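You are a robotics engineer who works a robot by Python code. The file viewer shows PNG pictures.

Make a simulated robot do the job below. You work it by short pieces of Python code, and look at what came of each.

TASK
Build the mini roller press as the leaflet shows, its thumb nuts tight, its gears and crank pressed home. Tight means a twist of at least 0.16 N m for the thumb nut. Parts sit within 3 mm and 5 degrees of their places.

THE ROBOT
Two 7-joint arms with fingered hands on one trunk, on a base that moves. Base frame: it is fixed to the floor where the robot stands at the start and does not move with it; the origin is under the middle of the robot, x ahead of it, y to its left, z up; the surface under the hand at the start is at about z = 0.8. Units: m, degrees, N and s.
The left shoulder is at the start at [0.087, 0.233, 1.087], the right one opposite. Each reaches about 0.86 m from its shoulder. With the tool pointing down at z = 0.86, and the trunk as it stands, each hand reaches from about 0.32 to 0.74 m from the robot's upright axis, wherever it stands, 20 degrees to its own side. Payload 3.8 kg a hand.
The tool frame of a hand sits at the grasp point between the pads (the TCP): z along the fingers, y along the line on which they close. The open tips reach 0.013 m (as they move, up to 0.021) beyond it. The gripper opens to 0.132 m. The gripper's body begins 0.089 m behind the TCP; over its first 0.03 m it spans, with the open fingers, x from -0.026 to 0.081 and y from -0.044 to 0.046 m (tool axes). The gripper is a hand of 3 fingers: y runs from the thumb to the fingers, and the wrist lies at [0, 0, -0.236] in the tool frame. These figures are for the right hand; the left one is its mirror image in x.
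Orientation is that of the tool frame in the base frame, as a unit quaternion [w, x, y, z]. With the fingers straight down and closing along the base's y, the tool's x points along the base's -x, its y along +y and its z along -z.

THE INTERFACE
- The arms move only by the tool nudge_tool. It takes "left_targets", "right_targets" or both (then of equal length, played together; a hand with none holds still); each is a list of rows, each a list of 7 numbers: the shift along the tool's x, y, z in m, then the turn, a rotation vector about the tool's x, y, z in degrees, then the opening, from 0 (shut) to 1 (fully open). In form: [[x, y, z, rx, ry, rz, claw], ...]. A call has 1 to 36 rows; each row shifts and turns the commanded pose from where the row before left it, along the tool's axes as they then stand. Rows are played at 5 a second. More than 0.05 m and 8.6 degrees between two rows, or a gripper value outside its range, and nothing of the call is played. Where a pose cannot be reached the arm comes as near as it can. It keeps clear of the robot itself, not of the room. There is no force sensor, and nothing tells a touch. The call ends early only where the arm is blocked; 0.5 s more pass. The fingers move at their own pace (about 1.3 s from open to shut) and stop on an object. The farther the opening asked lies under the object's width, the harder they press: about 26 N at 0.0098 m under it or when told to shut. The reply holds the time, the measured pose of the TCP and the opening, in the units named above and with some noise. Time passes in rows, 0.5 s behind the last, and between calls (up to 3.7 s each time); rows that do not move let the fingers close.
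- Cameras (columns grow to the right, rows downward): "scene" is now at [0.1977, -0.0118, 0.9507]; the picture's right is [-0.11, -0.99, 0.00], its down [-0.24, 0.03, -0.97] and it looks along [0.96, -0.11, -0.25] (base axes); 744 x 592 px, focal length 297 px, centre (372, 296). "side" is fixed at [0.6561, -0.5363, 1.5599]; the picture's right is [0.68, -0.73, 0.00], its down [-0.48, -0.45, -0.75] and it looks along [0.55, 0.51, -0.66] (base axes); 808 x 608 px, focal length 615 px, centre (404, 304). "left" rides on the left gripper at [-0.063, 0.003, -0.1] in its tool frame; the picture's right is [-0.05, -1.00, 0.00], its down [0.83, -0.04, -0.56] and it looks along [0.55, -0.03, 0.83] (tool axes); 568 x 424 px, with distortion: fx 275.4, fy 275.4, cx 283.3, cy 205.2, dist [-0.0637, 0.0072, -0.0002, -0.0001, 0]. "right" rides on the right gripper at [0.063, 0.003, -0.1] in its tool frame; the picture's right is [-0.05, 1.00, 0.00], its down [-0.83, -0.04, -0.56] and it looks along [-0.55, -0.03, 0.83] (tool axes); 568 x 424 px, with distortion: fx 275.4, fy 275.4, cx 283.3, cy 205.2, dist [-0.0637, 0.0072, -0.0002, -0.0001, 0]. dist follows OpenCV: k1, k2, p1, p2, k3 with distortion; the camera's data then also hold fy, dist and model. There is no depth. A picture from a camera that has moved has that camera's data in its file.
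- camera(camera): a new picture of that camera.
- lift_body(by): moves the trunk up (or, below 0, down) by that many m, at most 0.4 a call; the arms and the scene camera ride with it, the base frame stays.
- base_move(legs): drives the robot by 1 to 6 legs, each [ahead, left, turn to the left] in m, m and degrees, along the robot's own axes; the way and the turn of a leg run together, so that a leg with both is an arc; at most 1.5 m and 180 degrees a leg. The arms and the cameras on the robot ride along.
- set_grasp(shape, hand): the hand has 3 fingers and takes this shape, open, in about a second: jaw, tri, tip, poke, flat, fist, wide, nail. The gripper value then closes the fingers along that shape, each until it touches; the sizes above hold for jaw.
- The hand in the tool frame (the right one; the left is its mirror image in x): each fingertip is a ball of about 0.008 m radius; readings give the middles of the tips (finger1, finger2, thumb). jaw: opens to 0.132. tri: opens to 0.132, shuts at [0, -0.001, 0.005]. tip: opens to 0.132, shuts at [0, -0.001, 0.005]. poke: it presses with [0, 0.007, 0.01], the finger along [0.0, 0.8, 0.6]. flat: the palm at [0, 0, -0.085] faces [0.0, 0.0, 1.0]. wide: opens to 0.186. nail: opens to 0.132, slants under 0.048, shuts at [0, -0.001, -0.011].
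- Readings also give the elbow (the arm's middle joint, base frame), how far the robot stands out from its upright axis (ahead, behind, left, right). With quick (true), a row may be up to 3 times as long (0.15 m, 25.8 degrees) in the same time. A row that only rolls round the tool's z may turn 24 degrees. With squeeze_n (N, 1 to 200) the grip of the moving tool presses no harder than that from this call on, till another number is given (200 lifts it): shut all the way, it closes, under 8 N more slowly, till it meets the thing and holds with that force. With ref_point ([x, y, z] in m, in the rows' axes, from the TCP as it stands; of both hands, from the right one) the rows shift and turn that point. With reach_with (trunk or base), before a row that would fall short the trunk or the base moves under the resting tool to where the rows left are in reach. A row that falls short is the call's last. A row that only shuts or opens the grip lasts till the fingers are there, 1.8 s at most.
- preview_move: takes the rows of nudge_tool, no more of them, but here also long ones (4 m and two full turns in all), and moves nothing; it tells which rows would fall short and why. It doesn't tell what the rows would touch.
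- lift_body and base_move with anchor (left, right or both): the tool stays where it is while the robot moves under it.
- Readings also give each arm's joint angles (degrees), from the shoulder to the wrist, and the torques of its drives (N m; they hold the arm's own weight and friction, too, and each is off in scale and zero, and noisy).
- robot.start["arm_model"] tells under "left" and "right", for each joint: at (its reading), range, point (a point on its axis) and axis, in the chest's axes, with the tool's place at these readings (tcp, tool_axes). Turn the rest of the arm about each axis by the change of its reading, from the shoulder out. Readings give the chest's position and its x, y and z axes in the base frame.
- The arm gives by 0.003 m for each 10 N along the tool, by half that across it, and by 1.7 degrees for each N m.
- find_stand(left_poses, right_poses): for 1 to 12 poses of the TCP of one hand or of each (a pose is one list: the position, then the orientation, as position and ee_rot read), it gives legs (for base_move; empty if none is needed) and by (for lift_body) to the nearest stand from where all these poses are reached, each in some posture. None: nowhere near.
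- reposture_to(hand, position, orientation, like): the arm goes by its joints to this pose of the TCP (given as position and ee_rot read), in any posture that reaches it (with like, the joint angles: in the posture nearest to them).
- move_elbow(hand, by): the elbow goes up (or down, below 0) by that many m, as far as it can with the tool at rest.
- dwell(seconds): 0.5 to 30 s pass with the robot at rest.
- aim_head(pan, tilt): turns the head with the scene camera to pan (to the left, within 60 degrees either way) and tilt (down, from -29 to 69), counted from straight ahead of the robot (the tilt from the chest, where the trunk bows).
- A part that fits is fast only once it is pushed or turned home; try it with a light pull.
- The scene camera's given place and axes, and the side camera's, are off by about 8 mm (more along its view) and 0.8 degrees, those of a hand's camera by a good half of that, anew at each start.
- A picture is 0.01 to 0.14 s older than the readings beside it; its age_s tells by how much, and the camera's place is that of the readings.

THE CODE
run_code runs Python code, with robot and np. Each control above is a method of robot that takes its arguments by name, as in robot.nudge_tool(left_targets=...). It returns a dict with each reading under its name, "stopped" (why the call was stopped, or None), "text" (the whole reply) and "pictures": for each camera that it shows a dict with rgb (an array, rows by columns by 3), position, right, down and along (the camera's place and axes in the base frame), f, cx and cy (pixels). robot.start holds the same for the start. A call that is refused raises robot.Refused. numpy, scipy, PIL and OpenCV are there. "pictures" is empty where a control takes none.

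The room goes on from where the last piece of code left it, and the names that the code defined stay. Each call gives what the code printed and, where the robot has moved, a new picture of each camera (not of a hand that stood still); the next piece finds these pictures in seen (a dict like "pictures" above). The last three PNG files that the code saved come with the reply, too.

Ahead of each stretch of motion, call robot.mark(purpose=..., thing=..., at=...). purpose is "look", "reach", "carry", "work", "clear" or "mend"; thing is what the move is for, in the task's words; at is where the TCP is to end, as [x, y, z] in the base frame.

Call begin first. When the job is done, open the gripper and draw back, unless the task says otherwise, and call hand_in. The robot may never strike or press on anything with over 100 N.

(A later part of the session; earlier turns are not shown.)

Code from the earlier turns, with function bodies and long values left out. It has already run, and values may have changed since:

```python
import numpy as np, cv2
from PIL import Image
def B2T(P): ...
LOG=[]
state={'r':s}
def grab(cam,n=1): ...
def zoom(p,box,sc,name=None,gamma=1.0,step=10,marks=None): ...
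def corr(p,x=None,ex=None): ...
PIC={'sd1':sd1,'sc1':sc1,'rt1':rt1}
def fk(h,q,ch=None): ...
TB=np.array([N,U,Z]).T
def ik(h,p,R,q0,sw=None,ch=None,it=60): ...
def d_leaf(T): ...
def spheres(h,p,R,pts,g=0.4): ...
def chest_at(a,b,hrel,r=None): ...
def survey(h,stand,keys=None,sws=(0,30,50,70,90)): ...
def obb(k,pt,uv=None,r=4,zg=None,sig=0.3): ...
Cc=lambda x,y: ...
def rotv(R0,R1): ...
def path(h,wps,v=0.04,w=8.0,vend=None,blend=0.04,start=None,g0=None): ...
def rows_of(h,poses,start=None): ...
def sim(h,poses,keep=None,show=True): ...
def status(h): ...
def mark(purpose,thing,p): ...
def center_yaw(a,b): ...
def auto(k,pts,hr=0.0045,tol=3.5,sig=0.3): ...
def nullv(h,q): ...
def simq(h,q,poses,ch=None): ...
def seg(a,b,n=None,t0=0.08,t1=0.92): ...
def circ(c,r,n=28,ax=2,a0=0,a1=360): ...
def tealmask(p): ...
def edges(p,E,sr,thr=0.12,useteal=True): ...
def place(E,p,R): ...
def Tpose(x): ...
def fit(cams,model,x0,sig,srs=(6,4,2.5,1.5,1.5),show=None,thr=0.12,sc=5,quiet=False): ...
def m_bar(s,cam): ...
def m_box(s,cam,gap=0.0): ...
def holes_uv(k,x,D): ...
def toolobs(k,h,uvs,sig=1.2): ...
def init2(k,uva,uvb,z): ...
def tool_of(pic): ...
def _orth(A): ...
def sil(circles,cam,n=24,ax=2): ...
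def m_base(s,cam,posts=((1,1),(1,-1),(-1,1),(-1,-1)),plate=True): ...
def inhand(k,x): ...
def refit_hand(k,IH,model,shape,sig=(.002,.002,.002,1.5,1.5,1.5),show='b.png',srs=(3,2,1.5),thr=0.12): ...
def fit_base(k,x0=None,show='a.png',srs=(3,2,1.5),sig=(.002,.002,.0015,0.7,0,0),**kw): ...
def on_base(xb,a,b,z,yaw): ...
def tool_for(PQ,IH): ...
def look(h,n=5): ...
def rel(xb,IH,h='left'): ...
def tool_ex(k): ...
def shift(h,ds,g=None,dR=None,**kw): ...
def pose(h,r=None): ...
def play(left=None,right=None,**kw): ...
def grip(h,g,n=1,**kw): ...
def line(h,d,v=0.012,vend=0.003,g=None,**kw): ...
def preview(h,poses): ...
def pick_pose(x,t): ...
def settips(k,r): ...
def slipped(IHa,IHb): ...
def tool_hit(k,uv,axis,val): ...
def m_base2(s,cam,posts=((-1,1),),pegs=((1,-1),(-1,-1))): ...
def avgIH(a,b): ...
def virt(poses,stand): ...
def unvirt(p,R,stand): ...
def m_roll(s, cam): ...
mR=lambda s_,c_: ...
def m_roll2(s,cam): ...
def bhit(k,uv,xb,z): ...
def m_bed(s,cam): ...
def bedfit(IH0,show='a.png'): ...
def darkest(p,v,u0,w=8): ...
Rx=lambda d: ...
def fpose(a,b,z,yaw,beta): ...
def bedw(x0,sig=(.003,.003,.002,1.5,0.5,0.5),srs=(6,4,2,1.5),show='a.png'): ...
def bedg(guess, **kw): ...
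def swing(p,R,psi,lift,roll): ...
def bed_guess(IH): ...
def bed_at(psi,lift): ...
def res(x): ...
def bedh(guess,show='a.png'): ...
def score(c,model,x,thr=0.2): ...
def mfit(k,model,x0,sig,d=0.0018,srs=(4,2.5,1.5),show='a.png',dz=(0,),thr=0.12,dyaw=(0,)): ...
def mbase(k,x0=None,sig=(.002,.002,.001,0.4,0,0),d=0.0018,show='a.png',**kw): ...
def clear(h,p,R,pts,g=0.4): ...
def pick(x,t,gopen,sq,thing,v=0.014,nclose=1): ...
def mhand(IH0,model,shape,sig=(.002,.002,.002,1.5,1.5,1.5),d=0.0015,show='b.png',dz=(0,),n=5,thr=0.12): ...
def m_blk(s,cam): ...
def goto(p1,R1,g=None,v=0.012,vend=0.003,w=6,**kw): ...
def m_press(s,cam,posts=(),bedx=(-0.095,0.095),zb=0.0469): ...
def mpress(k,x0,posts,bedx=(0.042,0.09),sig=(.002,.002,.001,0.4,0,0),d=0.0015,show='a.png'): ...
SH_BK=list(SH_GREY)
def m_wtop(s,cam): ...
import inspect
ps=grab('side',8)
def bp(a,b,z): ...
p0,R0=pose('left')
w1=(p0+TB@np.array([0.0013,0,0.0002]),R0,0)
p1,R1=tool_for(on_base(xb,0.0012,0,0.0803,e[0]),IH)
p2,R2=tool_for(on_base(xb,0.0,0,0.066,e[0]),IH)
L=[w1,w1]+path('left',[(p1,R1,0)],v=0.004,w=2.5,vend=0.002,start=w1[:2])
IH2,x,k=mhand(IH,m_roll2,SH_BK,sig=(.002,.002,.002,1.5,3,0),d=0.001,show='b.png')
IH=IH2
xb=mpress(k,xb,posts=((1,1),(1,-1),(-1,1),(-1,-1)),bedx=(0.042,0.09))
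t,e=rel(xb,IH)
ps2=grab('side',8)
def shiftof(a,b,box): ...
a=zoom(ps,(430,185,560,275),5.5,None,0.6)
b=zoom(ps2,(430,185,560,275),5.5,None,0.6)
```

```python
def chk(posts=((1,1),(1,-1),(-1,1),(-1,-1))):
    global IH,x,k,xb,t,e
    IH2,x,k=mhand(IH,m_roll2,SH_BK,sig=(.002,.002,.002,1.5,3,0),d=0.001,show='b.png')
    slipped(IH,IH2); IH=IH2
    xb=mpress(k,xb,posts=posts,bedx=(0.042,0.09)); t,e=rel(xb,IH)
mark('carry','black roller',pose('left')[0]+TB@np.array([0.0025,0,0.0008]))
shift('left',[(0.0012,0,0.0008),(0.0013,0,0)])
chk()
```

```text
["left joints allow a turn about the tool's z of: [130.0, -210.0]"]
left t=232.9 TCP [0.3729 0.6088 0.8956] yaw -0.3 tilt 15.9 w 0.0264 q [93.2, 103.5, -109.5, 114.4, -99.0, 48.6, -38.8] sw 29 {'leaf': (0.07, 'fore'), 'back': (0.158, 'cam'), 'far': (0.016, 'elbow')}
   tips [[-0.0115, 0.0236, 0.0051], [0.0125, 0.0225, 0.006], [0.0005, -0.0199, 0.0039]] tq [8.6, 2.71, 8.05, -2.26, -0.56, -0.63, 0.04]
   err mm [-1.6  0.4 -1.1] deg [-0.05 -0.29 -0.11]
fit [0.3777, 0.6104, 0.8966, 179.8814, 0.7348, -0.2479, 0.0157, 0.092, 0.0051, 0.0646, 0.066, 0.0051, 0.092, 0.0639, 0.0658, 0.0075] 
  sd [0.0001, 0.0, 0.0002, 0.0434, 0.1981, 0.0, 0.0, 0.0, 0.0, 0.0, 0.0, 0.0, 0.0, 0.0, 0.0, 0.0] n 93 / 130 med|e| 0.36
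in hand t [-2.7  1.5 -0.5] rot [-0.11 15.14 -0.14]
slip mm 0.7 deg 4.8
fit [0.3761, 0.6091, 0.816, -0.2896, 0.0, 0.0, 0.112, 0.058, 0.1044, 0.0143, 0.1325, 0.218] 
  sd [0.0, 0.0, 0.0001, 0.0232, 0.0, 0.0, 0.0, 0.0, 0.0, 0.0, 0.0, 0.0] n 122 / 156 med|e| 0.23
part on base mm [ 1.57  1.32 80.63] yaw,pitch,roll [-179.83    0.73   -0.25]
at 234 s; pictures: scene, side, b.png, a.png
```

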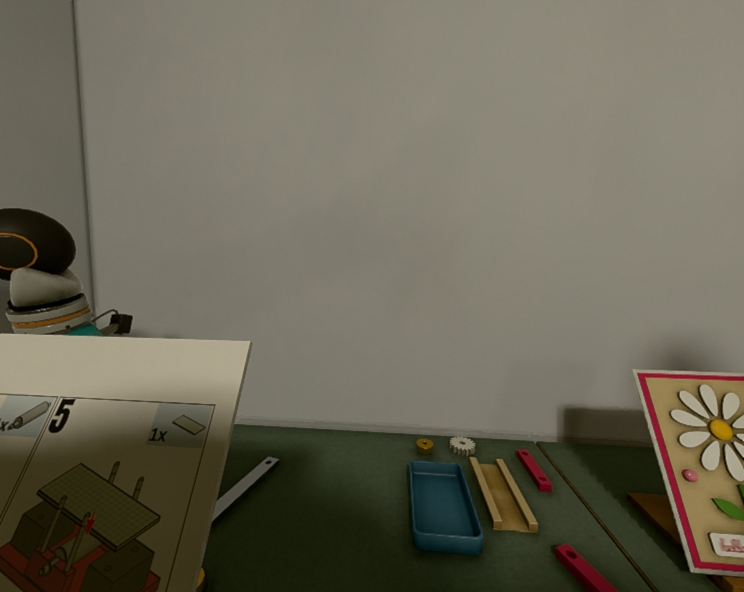

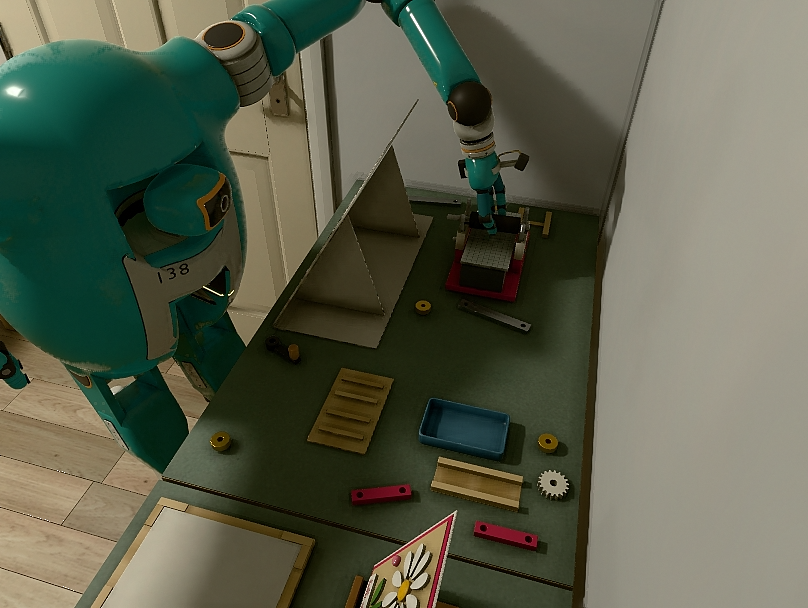

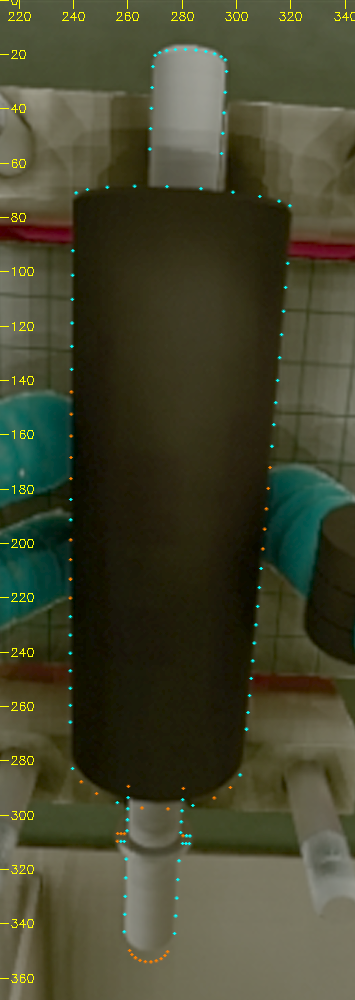

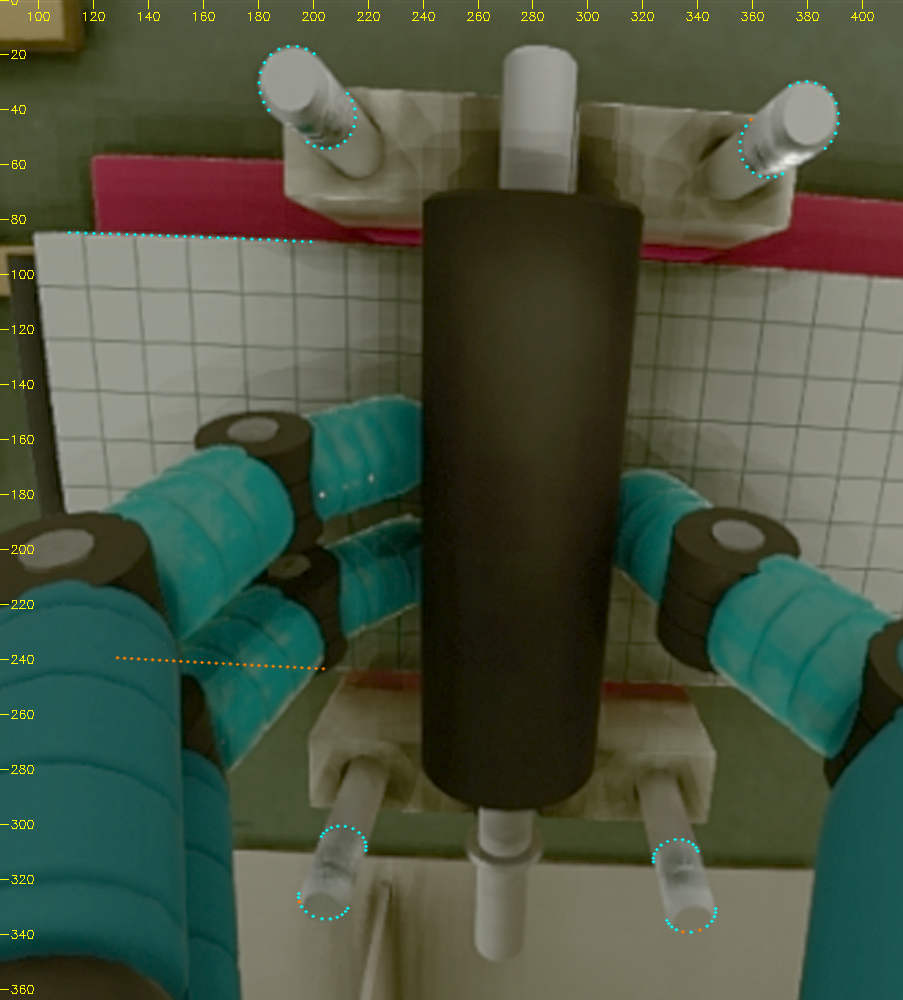

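```python
c=corr(PIC[k]); best=None
for dp in(0,1.5,3,4.5):
    for da in(-0.001,0,0.001):
        g_=x.copy(); g_[4]+=dp; g_[0]+=da
        y=fit([c],m_roll2,g_,[.002,.002,.002,1.5,3,0]+[0]*10,srs=(4,2.5,1.5),quiet=True); s_=score(c,m_roll2,y)
        print(dp,da,round(s_,3),y[:5].round(4))
        if best is None or s_>best[0]: best=(s_,y)
x=fit([c],m_roll2,best[1],[.002,.002,.002,1.5,3,0]+[0]*10,srs=(1.5,),show='b.png'); IH=inhand(k,x); t,e=rel(xb,IH)
ps3=grab('side',8)
a=zoom(ps2,(430,185,560,275),5.5,None,0.6); b=zoom(ps3,(430,185,560,275),5.5,None,0.6)
Image.fromarray(np.vstack([a,b])).save('a.png')
print('base plate',shiftof(ps,ps3,(440,270,525,305))); print('rear block',shiftof(ps,ps3,(512,240,527,262)));print('front block',shiftof(ps,ps3,(453,230,467,253)))
```

```text
0 -0.001 58 [  0.3776   0.6104   0.8966 179.8918   0.2371]
0 0 79 [  0.3779   0.6104   0.8957 179.8743   1.7431]
0 0.001 79 [  0.3779   0.6104   0.8957 179.8743   1.7429]
1.5 -0.001 79 [  0.3779   0.6104   0.8957 179.8741   1.7452]
1.5 0 79 [  0.3779   0.6104   0.8957 179.8741   1.7449]
1.5 0.001 79 [  0.3779   0.6104   0.8957 179.8744   1.7453]
3 -0.001 79 [  0.3779   0.6104   0.8957 179.8741   1.7473]
3 0 79 [  0.3779   0.6104   0.8957 179.8749   1.7413]
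3 0.001 79 [  0.3779   0.6104   0.8957 179.8748   1.7432]
4.5 -0.001 79 [  0.3779   0.6104   0.8957 179.875    1.7416]
4.5 0 79 [  0.3779   0.6104   0.8957 179.8752   1.7539]
4.5 0.001 45 [  0.3785   0.6104   0.8949 179.8378   4.4399]
fit [0.3779, 0.6104, 0.8957, 179.8752, 1.7382, -0.2479, 0.0157, 0.092, 0.0051, 0.0646, 0.066, 0.0051, 0.092, 0.0639, 0.0658, 0.0075] 
  sd [0.0, 0.0, 0.0001, 0.0348, 0.1158, 0.0, 0.0, 0.0, 0.0, 0.0, 0.0, 0.0, 0.0, 0.0, 0.0, 0.0] n 101 / 130 med|e| 0.18
in hand t [-2.8  1.5  0.4] rot [-0.11 14.13 -0.14]
part on base mm [ 1.85  1.33 79.76] yaw,pitch,roll [-179.84    1.74   -0.25]
base plate (0.984, array([0.018, 0.017]))
rear block (0.983, array([0.067, 0.072]))
front block (0.975, array([0.083, 0.042]))
at 238 s; pictures: b.png, a.png
```

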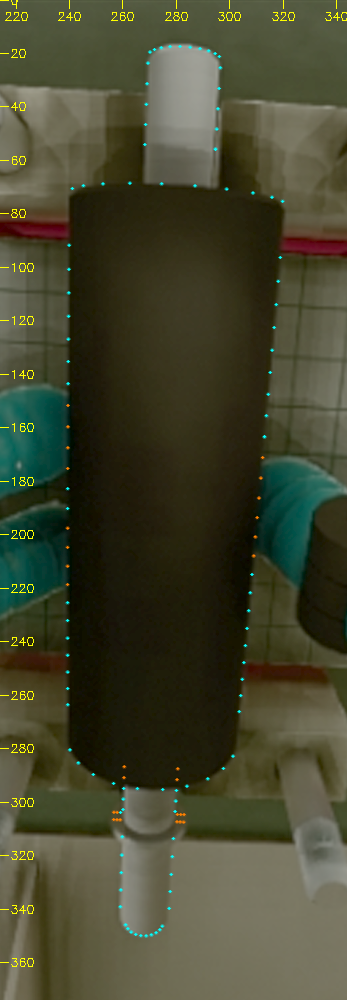

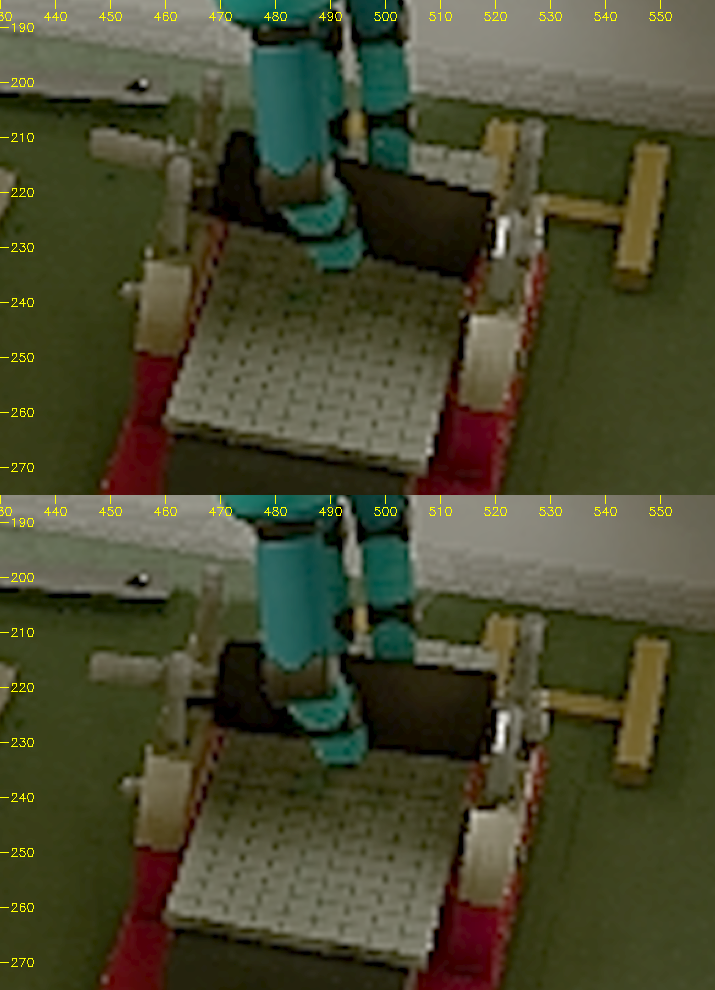

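```python
mark('carry','black roller',pose('left')[0]+TB@np.array([-0.0025,-0.0012,-0.004]))
shift('left',[(-0.0016,-0.0008,0),(-0.0009,-0.0004,-0.0003),(0,0,-0.0017),(0,0,-0.002)])
def chk(posts=((1,1),(1,-1),(-1,1),(-1,-1))):
    global IH,x,k,xb,t,e
    k=look('left',4); c=corr(PIC[k]); best=None; x0=np.r_[bed_guess(IH),SH_BK]
    for dp in(-3,-1.5,0,1.5,3):
        for da in(-0.001,0,0.001):
            g_=x0.copy(); g_[4]+=dp; g_[0]+=da
            y=fit([c],m_roll2,g_,[.002,.002,.002,1.5,3,0]+[0]*10,srs=(4,2.5,1.5),quiet=True); s_=score(c,m_roll2,y)
            if best is None or s_>best[0]: best=(s_,y)
    x=fit([c],m_roll2,best[1],[.002,.002,.002,1.5,3,0]+[0]*10,srs=(1.5,),show='b.png'); IH2=inhand(k,x)
    slipped(IH,IH2); IH=IH2
    xb=mpress(k,xb,posts=posts,bedx=(0.042,0.09)); t,e=rel(xb,IH)
chk()
```

```text
["left joints allow a turn about the tool's z of: [130.0, -210.0]"]
left t=239.4 TCP [0.3724 0.6076 0.8926] yaw -0.4 tilt 15.9 w 0.0259 q [92.8, 103.3, -109.6, 114.7, -99.7, 48.1, -38.1] sw 30 {'leaf': (0.068, 'fore'), 'back': (0.159, 'cam'), 'far': (0.016, 'elbow')}
   tips [[-0.0115, 0.0236, 0.0051], [0.0125, 0.0225, 0.006], [0.0005, -0.0199, 0.0039]] tq [7.77, 3.14, 7.15, -1.73, -0.34, -0.4, 0.04]
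   err mm [-0.3 -0.1  1.3] deg [ 0.13 -0.01  0.07]
fit [0.3762, 0.6097, 0.8924, 179.7354, 1.1114, -0.2191, 0.0157, 0.092, 0.0051, 0.0646, 0.066, 0.0051, 0.092, 0.0639, 0.0658, 0.0075] 
  sd [0.0, 0.0, 0.0001, 0.0348, 0.1162, 0.0, 0.0, 0.0, 0.0, 0.0, 0.0, 0.0, 0.0, 0.0, 0.0, 0.0] n 107 / 130 med|e| 0.24
in hand t [-2.9  1.5  0.5] rot [-0.09 14.77 -0.03]
slip mm 0.2 deg 0.6
fit [0.3748, 0.6095, 0.8163, -0.2788, 0.0, 0.0, 0.112, 0.058, 0.1044, 0.0143, 0.1325, 0.218] 
  sd [0.0, 0.0, 0.0001, 0.0239, 0.0, 0.0, 0.0, 0.0, 0.0, 0.0, 0.0, 0.0] n 120 / 156 med|e| 0.31
part on base mm [ 1.39  0.16 76.14] yaw,pitch,roll [-179.99    1.11   -0.22]
at 239 s; pictures: scene, left, side, b.png, a.png
```

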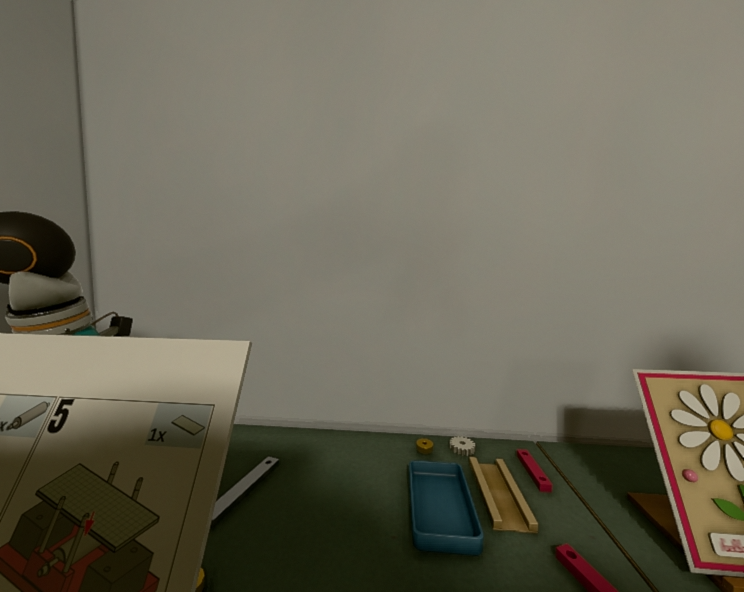

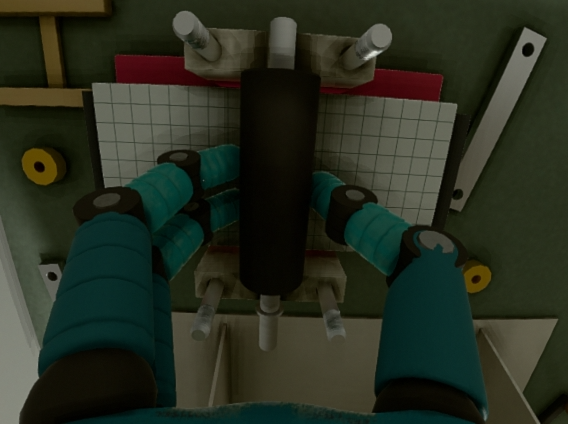

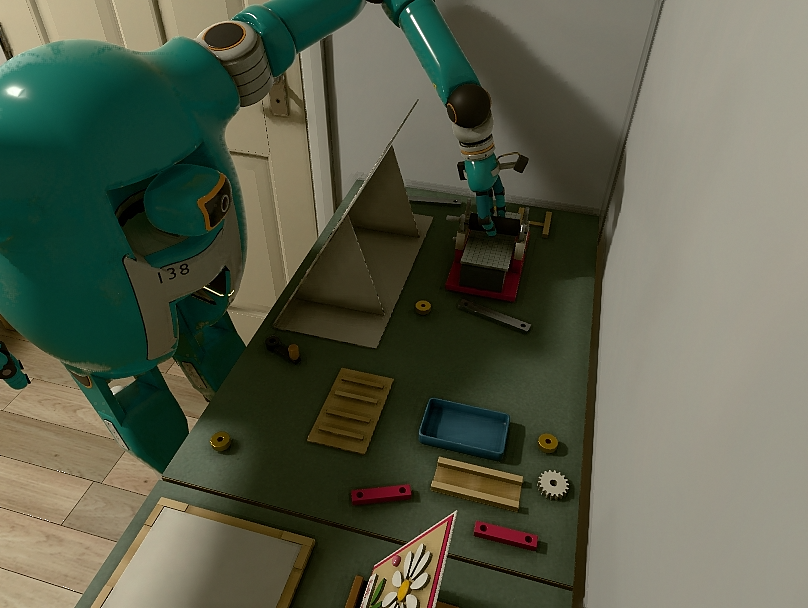

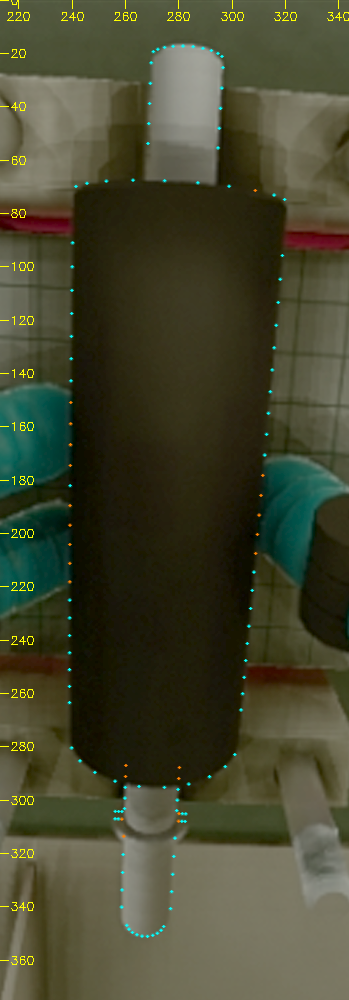

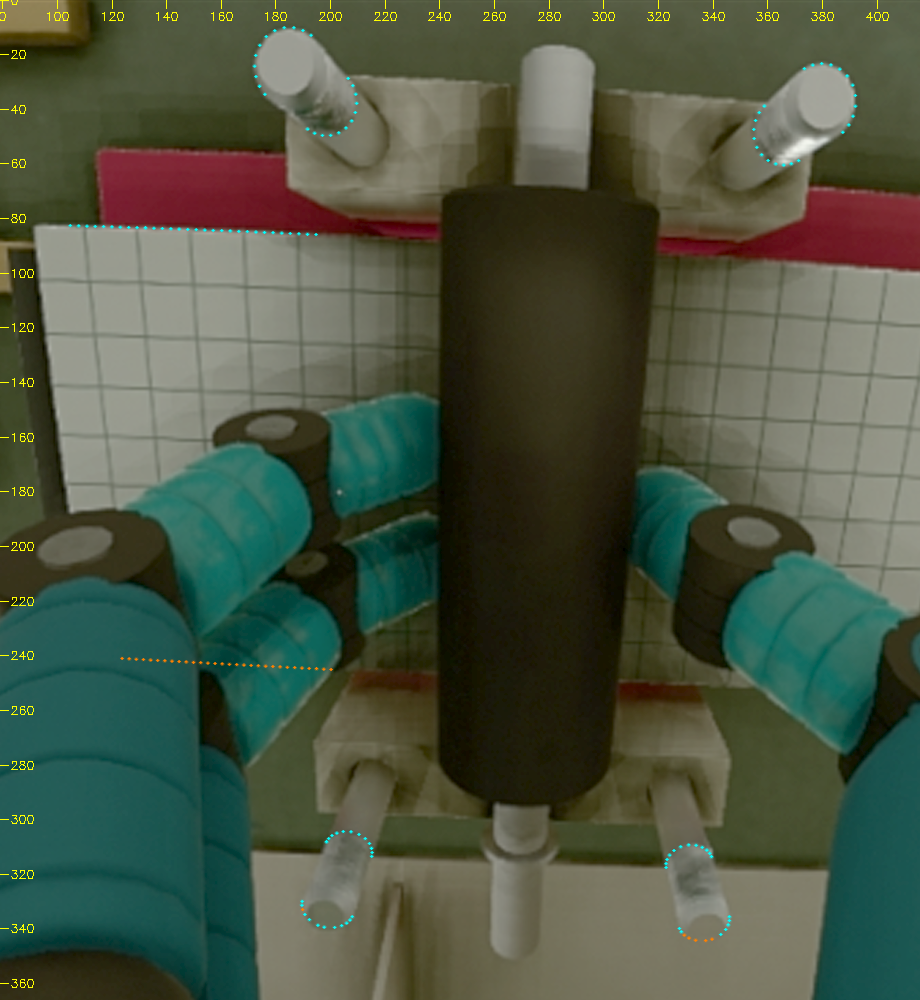

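```python
mark('carry','black roller',pose('left')[0]+TB@np.array([-0.0016,0,-0.004]))
shift('left',[(-0.0016,0,0),(0,0,-0.0005),(0,0,-0.0017),(0,0,-0.002)])
chk()
```

```text
["left joints allow a turn about the tool's z of: [130.0, -210.0]"]
left t=240.4 TCP [0.3711 0.6076 0.8874] yaw -0.3 tilt 15.8 w 0.0259 q [92.2, 103.1, -109.8, 114.7, -100.4, 47.5, -37.5] sw 30 {'leaf': (0.065, 'fore'), 'back': (0.16, 'cam'), 'far': (0.016, 'elbow')}
   tips [[-0.0115, 0.0236, 0.0051], [0.0125, 0.0225, 0.006], [0.0005, -0.0199, 0.0039]] tq [7.64, 3.18, 6.94, -1.7, -0.32, -0.38, 0.03]
   err mm [-0.6 -0.6 -0.5] deg [-0.02  0.04 -0.04]
fit [0.3755, 0.6094, 0.8884, 179.6758, 1.0566, -0.2483, 0.0157, 0.092, 0.0051, 0.0646, 0.066, 0.0051, 0.092, 0.0639, 0.0658, 0.0075] 
  sd [0.0001, 0.0, 0.0001, 0.0337, 0.1265, 0.0, 0.0, 0.0, 0.0, 0.0, 0.0, 0.0, 0.0, 0.0, 0.0, 0.0] n 105 / 130 med|e| 0.22
in hand t [-3.   1.5  0.5] rot [-0.1  14.92 -0.05]
slip mm 0.0 deg 0.2
fit [0.3754, 0.6091, 0.8165, -0.3998, 0.0, 0.0, 0.112, 0.058, 0.1044, 0.0143, 0.1325, 0.218] 
  sd [0.0, 0.0, 0.0001, 0.0254, 0.0, 0.0, 0.0, 0.0, 0.0, 0.0, 0.0, 0.0] n 115 / 156 med|e| 0.31
part on base mm [ 0.06  0.37 71.87] yaw,pitch,roll [-179.92    1.06   -0.25]
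at 240 s; pictures: scene, left, side, b.png, a.png
```

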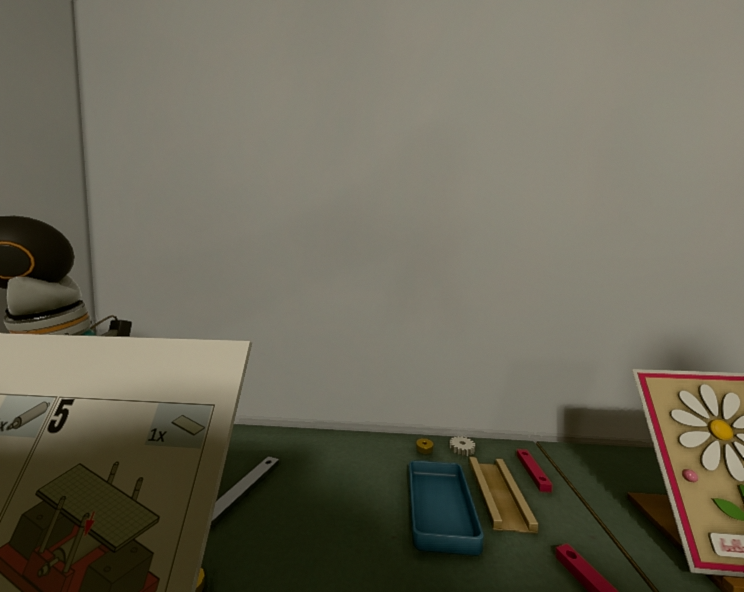

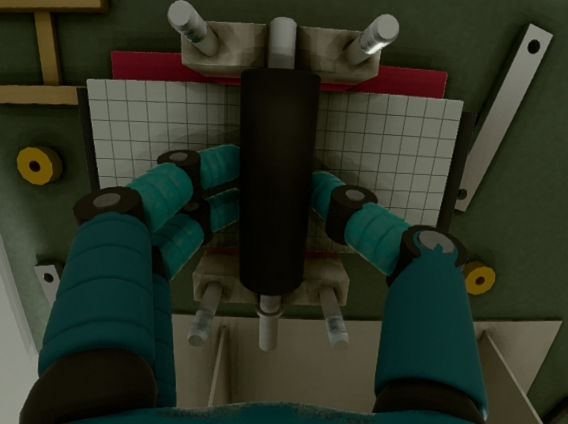

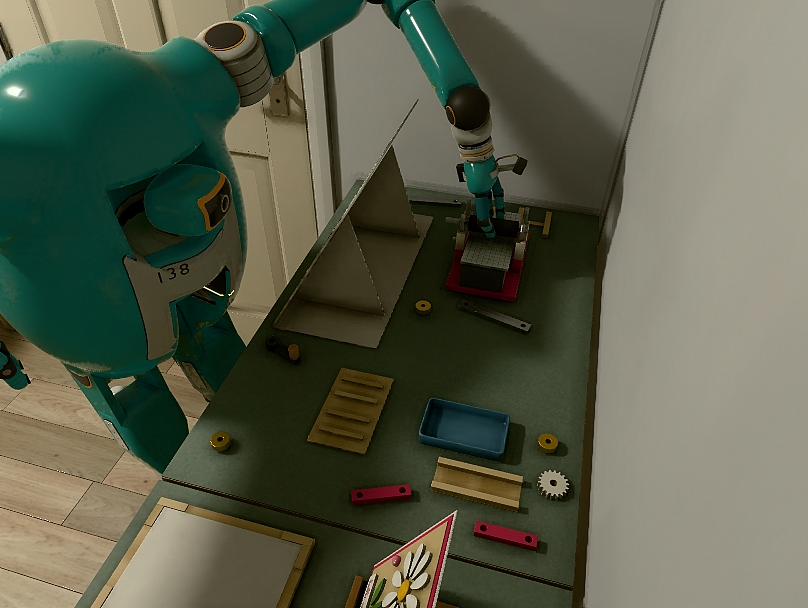

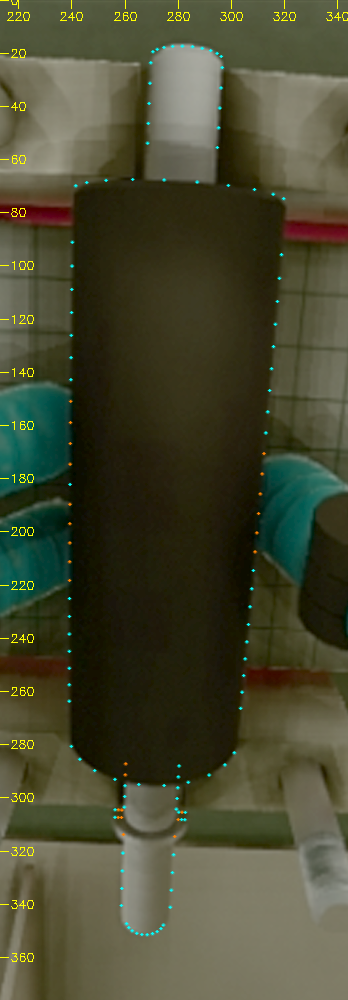

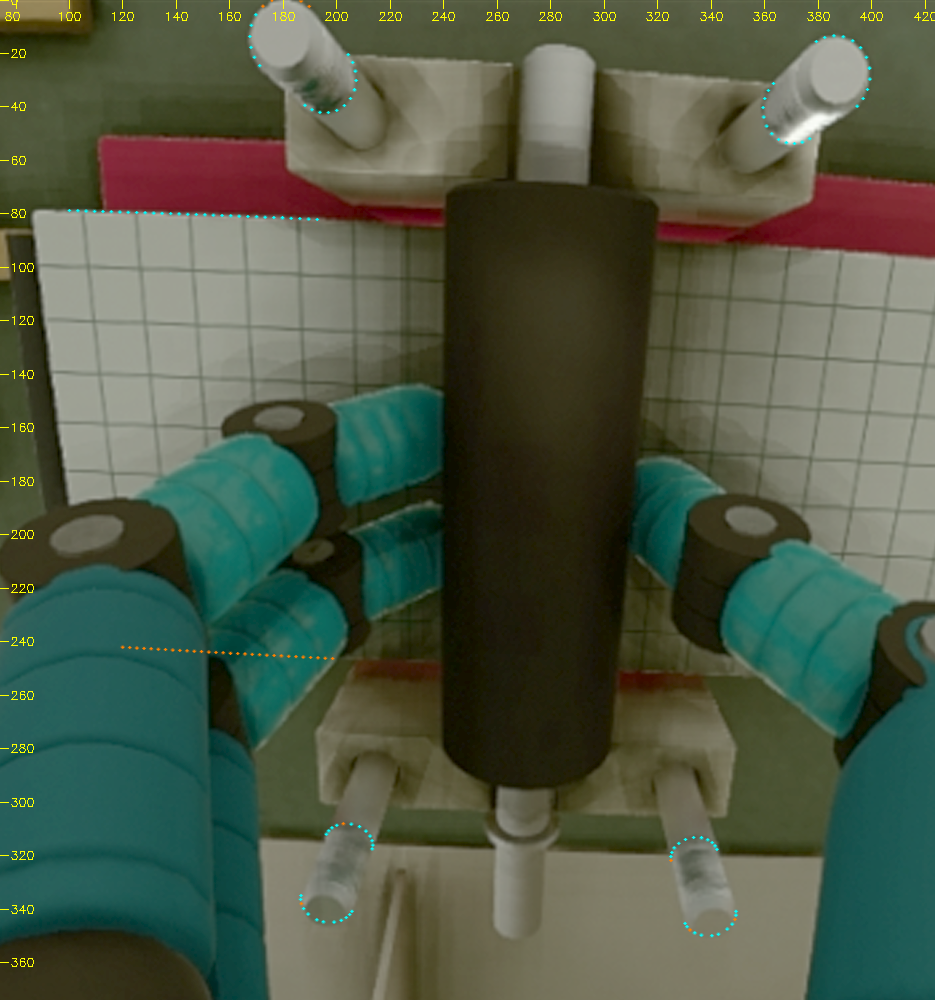

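```python
p0,R0=pose('left')
mark('carry','black roller',p0+TB@np.array([0,0,-0.006]))
shift('left',[(0,-0.0002,-0.002),(0,0,-0.002),(0,0,-0.002)])
chk()
```

```text
["left joints allow a turn about the tool's z of: [130.0, -210.0]"]
left t=241.3 TCP [0.3714 0.6069 0.8827] yaw -0.4 tilt 16.1 w 0.0259 q [91.5, 102.5, -110.0, 114.6, -101.1, 46.7, -36.8] sw 31 {'leaf': (0.062, 'fore'), 'back': (0.16, 'cam'), 'far': (0.017, 'elbow')}
   tips [[-0.0115, 0.0236, 0.0051], [0.0125, 0.0225, 0.006], [0.0005, -0.0199, 0.0039]] tq [7.07, 2.83, 6.34, -1.57, -0.11, -0.16, 0.0]
   err mm [-1.1 -0.8  0.7] deg [ 0.14 -0.07  0.01]
fit [0.375, 0.6086, 0.8819, 179.7131, 0.7164, -0.2925, 0.0157, 0.092, 0.0051, 0.0646, 0.066, 0.0051, 0.092, 0.0639, 0.0658, 0.0075] 
  sd [0.0, 0.0, 0.0001, 0.0384, 0.1179, 0.0, 0.0, 0.0, 0.0, 0.0, 0.0, 0.0, 0.0, 0.0, 0.0, 0.0] n 108 / 130 med|e| 0.23
in hand t [-3.   1.5  0.4] rot [-0.1  15.21 -0.06]
slip mm 0.1 deg 0.3
fit [0.3753, 0.609, 0.8158, -0.3848, 0.0, 0.0, 0.112, 0.058, 0.1044, 0.0143, 0.1325, 0.218] 
  sd [0.0, 0.0, 0.0001, 0.0314, 0.0, 0.0, 0.0, 0.0, 0.0, 0.0, 0.0, 0.0] n 114 / 156 med|e| 0.38
part on base mm [-0.26 -0.39 66.12] yaw,pitch,roll [-179.9     0.72   -0.29]
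at 241 s; pictures: scene, left, side, b.png, a.png
```

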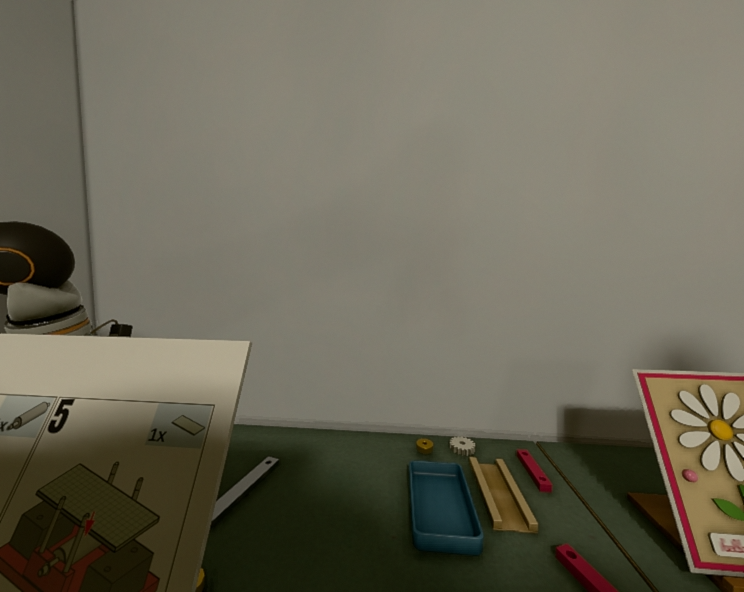

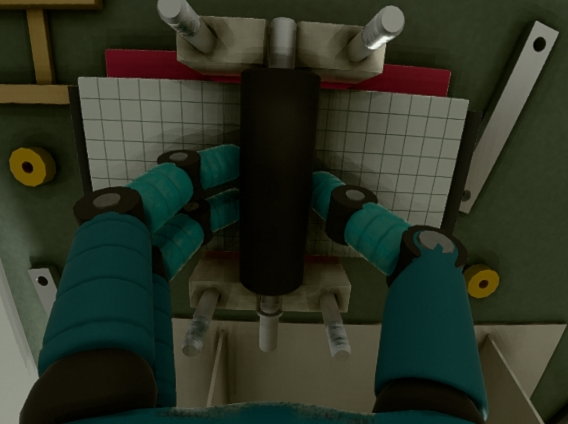

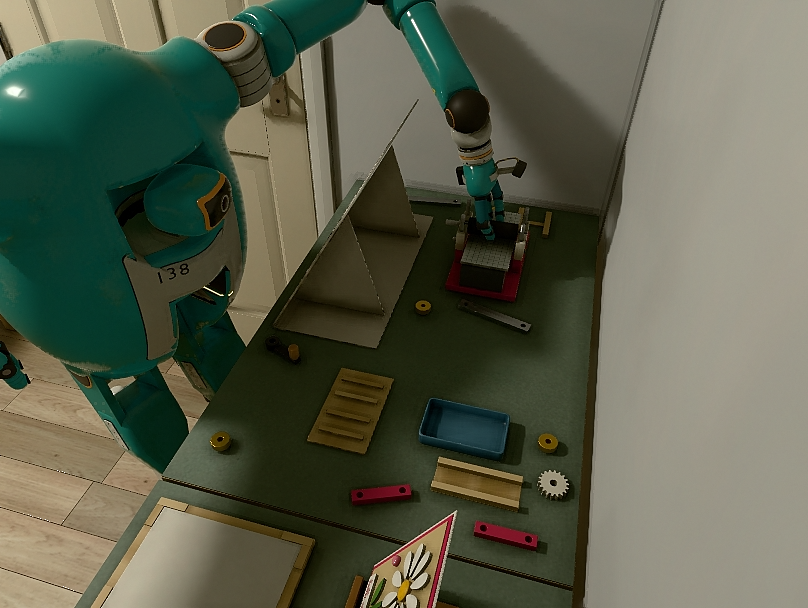

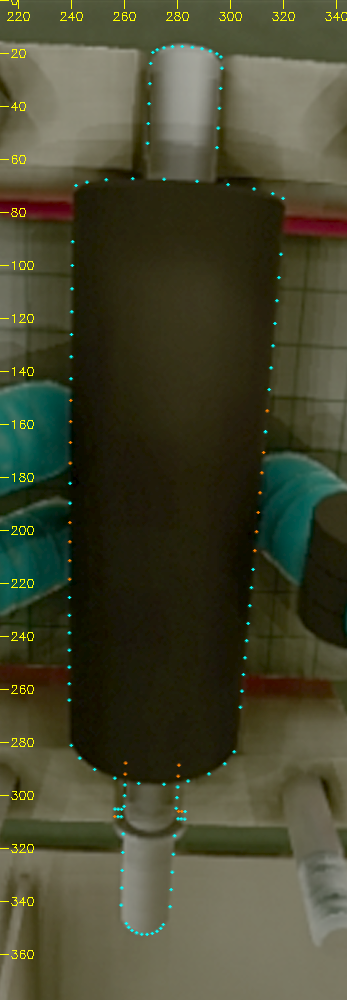

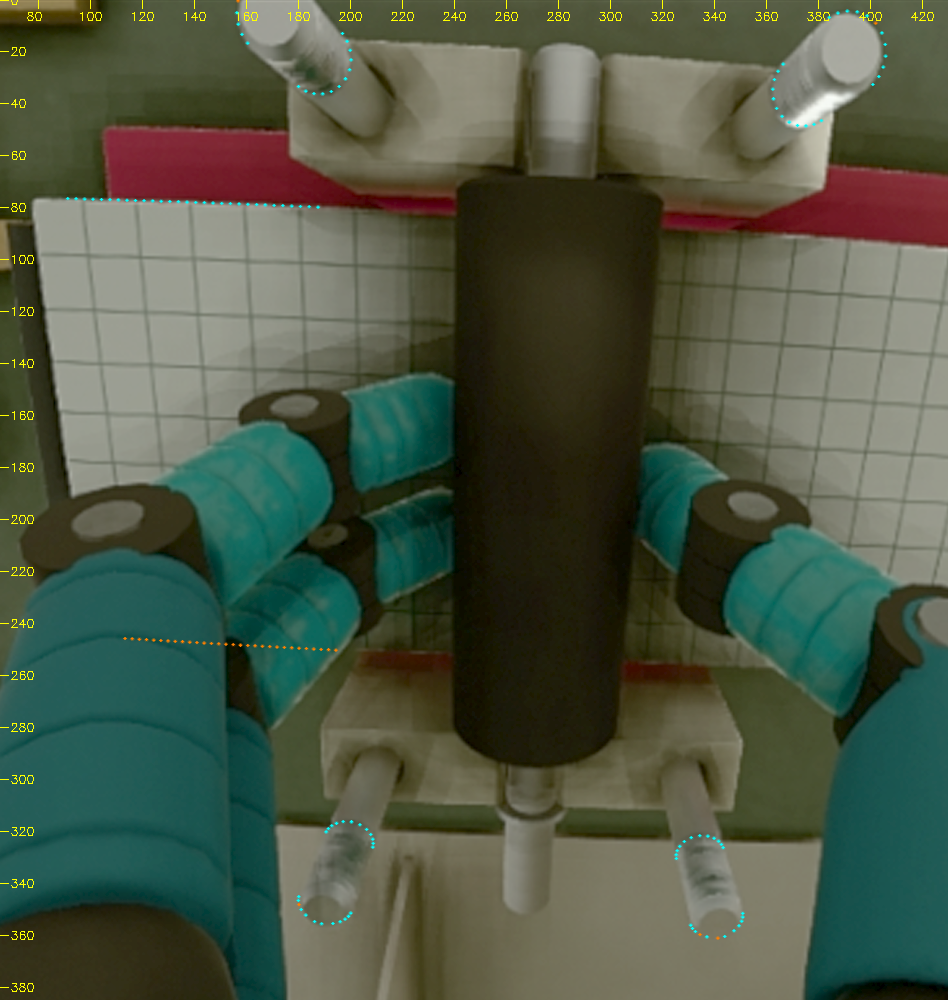

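```python
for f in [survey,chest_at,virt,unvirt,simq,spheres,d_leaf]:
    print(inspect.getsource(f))
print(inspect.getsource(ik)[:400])
print('shoulder',B2T(fk('left',state['r']['left_joint angles'])[2]).round(3))
print([ (j['range']) for j in robot.start['arm_model']['left']['joints']] if 'joints' in robot.start['arm_model']['left'] else robot.start['arm_model']['left'].keys())
```

```text
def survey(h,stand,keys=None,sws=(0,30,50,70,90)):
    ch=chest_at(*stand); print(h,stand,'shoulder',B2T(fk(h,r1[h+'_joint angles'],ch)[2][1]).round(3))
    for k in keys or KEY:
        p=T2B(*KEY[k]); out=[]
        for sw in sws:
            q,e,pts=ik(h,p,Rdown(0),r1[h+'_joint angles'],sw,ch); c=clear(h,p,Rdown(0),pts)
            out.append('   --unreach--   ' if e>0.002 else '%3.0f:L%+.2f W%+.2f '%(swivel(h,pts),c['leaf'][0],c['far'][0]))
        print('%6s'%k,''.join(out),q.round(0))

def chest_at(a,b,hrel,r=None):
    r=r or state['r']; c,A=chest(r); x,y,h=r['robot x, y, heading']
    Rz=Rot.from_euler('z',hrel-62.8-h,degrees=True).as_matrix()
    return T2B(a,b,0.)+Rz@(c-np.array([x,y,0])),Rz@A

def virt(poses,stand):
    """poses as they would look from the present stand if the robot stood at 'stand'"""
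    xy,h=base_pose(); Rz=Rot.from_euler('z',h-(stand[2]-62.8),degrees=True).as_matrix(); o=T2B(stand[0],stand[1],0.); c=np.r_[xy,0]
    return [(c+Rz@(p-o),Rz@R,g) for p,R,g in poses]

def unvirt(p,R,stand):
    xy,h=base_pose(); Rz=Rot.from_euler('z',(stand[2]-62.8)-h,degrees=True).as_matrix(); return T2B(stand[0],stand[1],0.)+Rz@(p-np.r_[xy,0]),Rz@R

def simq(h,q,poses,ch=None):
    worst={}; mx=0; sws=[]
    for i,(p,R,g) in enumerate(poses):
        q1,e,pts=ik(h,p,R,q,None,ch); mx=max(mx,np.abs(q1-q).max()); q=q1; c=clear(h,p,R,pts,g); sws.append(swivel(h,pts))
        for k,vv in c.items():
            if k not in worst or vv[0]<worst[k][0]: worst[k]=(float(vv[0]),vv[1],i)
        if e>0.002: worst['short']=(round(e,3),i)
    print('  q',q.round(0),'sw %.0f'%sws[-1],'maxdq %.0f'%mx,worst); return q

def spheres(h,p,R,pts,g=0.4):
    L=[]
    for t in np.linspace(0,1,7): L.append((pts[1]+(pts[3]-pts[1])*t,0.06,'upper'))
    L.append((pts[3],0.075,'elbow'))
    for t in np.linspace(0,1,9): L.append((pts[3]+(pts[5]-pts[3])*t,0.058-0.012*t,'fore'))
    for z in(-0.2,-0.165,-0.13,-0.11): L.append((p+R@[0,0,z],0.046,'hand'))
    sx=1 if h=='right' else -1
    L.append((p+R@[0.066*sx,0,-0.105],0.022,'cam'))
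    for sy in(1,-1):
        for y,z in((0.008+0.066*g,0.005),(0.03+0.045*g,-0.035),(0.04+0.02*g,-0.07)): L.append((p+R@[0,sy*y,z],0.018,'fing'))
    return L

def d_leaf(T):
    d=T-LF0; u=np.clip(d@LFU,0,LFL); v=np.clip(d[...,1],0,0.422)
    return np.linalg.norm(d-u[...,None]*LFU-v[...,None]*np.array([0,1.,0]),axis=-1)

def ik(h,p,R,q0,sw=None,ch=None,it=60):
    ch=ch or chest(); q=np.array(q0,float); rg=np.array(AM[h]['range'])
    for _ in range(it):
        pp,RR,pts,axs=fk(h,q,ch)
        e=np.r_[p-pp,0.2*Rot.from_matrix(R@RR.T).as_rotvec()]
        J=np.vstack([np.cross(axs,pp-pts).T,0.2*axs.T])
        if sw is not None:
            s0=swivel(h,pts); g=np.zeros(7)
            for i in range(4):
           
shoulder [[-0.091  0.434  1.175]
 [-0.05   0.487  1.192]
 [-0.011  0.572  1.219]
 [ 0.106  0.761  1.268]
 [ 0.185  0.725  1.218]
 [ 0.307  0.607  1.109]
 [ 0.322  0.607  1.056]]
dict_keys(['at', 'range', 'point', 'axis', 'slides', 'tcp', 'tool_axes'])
at 241 s; pictures: none, as the robot has not moved
```

```python
print(type(LOG),len(LOG)); 
last=None
for r_ in LOG:
    if not isinstance(r_,dict): print(r_); break
    xyh=r_.get('robot x, y, heading')
    if xyh is None: continue
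    if last is None or np.abs(np.array(xyh)-last).max()>0.004 or r_.get('stopped'):
        print(r_['time'],B2T(np.array([xyh[0],xyh[1],0]))[:2].round(3),round(xyh[2]+62.8,1),r_.get('stands out'),r_.get('stopped'), [l for l in r_['text'].split('\n') if 'scan' in l or 'bump' in l])
    last=np.array(xyh)
print(list(PIC.keys()))
print(robot.start['text'][:1500])
```

```text
<class 'list'> 113
9.7 [-0.551  0.324] 0.1 [0.499, 0.28, 0.475, 0.479] None []
19.8 [-0.149  0.271] -17.3 [0.499, 0.28, 0.462, 0.465] stopped in leg 1: the robot was blocked (the scanner: something stands in the base's way); the commanded pose is now the measured one ["stopped in leg 1: the robot was blocked (the scanner: something stands in the base's way); the commanded pose is now the measured one"]
77.8 [-0.219  0.293] -17.3 [0.411, 0.28, 0.309, 0.619] None []
108.2 [-0.152  0.27 ] -17.5 [0.596, 0.28, 0.46, 0.619] None []
['sd1', 'sc1', 'rt1', 'sd2', 'sc2', 'rt2', 'lt2', 'lt3', 'rt3', 'sc3', 'sd3', 'lt4', 'lt5', 'sc5', 'sd5', 'lt6', 'lt6_t', 'lt7', 'lt8', 'sd8', 'lt9', 'lt10', 'lt11', 'lt12', 'lt12_t', 'lt13', 'lt14', 'lt15', 'lt16', 'lt17', 'lt18', 'sd16', 'lt19', 'lt20', 'lt21', 'lt22', 'lt23', 'lt24', 'lt25', 'lt26', 'lt27', 'lt28', 'lt29', 'lt30', 'lt31', 'lt32', 'lt33', 'lt34', 'lt35', 'lt36', 'lt37', 'lt38', 'lt39', 'lt40', 'sc40', 'lt41', 'lt42', 'lt43', 'lt44', 'lt45', 'lt46', 'lt47', 'lt48', 'scb', 'sdb', 'lt49', 'lt50', 'lt51', 'lt52', 'lt53', 'lt54', 'lt55', 'lt56', 'lt57', 'lt58', 'lt59', 'scn', 'lt60', 'sdw', 'lt61', 'scw', 'lt62', 'lt63', 'lt64', 'lt65', 'lt66', 'lt67', 'lt68', 'lt69', 'lt70', 'lt71', 'lt72', 'lt73', 'lt74', 'lt75', 'lt76', 'lt77', 'lt78', 'lt79', 'lt80', 'sd9', 'lt81', 'lt82', 'lt83', 'lt84', 'lt85', 'lt86', 'lt87', 'lt88', 'lt89', 'lt90', 'lt91', 'lt92', 'lt93', 'lt94',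 'lt95', 'lt96', 'lt97', 'lt98', 'lt99', 'lt100', 'lt101', 'lt102', 'lt103', 'lt104', 'lt105', 'lt106', 'lt107', 'lt108']
time: 0.0
left_position: [0.4126, 0.1521, 1.1175]
left_ee_rot: [0.001, 0.0, 1.0, 0.0]
left_width: 0.1321
left_shape: jaw
left_fingertips: [[-0.0124, 0.0735, 0.0053], [0.0117, 0.0736, 0.0046], [0.0002, -0.0755, 0.0046]]
left_joint angles: [131.0, 66.7, -55.7, 104.2, -59.3, 115.2, -12.3]
left_joint torques: [11.27, 1.44, 5.53, -2.88, -0.02, -0.03, 0.0]
left_elbow: [0.3301, 0.4018, 1.2136]
right_position: [0.4123, -0.1554, 1.1157]
right_ee_rot: [0.0, 0.001, 1.0, 0.0]
right_width: 0.1318
right_shape: jaw
right_fingertips: [[0.0128, 0.0743, 0.0044], [-0.0121, 0.0745, 0.0046], [0.0003, -0.0755, 0.0041]]
right_joint angles: [130.2, 67.1, -55.1, 104.9, 120.6, -115.2, -12.1]
right_joint torques: [12.25, 0.77, 5.96, -3.1, 0.02, 0.15, 0.01]
right_elbow: [0.332, -0.4058, 1.2078]
trunk travel left (down, up): [-0.375, 0.107]
robot x, y, heading: [0.0014, -0.0026, -0.0]
stands out: [0.499, 0.28, 0.476, 0.478]
chest position: [0.0406, -0.0004, 1.0741]
chest axes: [[0.8929, 0.0, -0.4503], [0.0, 1.0, 0.0], [0.4503, 0.0, 0.8929]]
head pan, tilt: [-6.5, 14.3]
at 241 s; pictures: none, as the robot has not moved
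```

```python
Image.fromarray(np.hstack([zoom(PIC['sd1'],(0,0,808,608),1,None,0.7,step=0),zoom(PIC['sd2'],(0,0,808,608),1,None,0.7,step=0)])).save('a.png')
Image.fromarray(np.hstack([zoom(PIC['sc1'],(0,0,744,592),1,None,0.7,step=0),zoom(PIC['sc2'],(0,0,744,592),1,None,0.7,step=0)])).save('b.png')
Image.fromarray(np.hstack([zoom(PIC[n],(0,0,568,424),1,None,0.6,step=0) for n in('rt1','rt2','rt3')])).save('c.png')
```

```text
at 241 s; pictures: a.png, b.png, c.png
```

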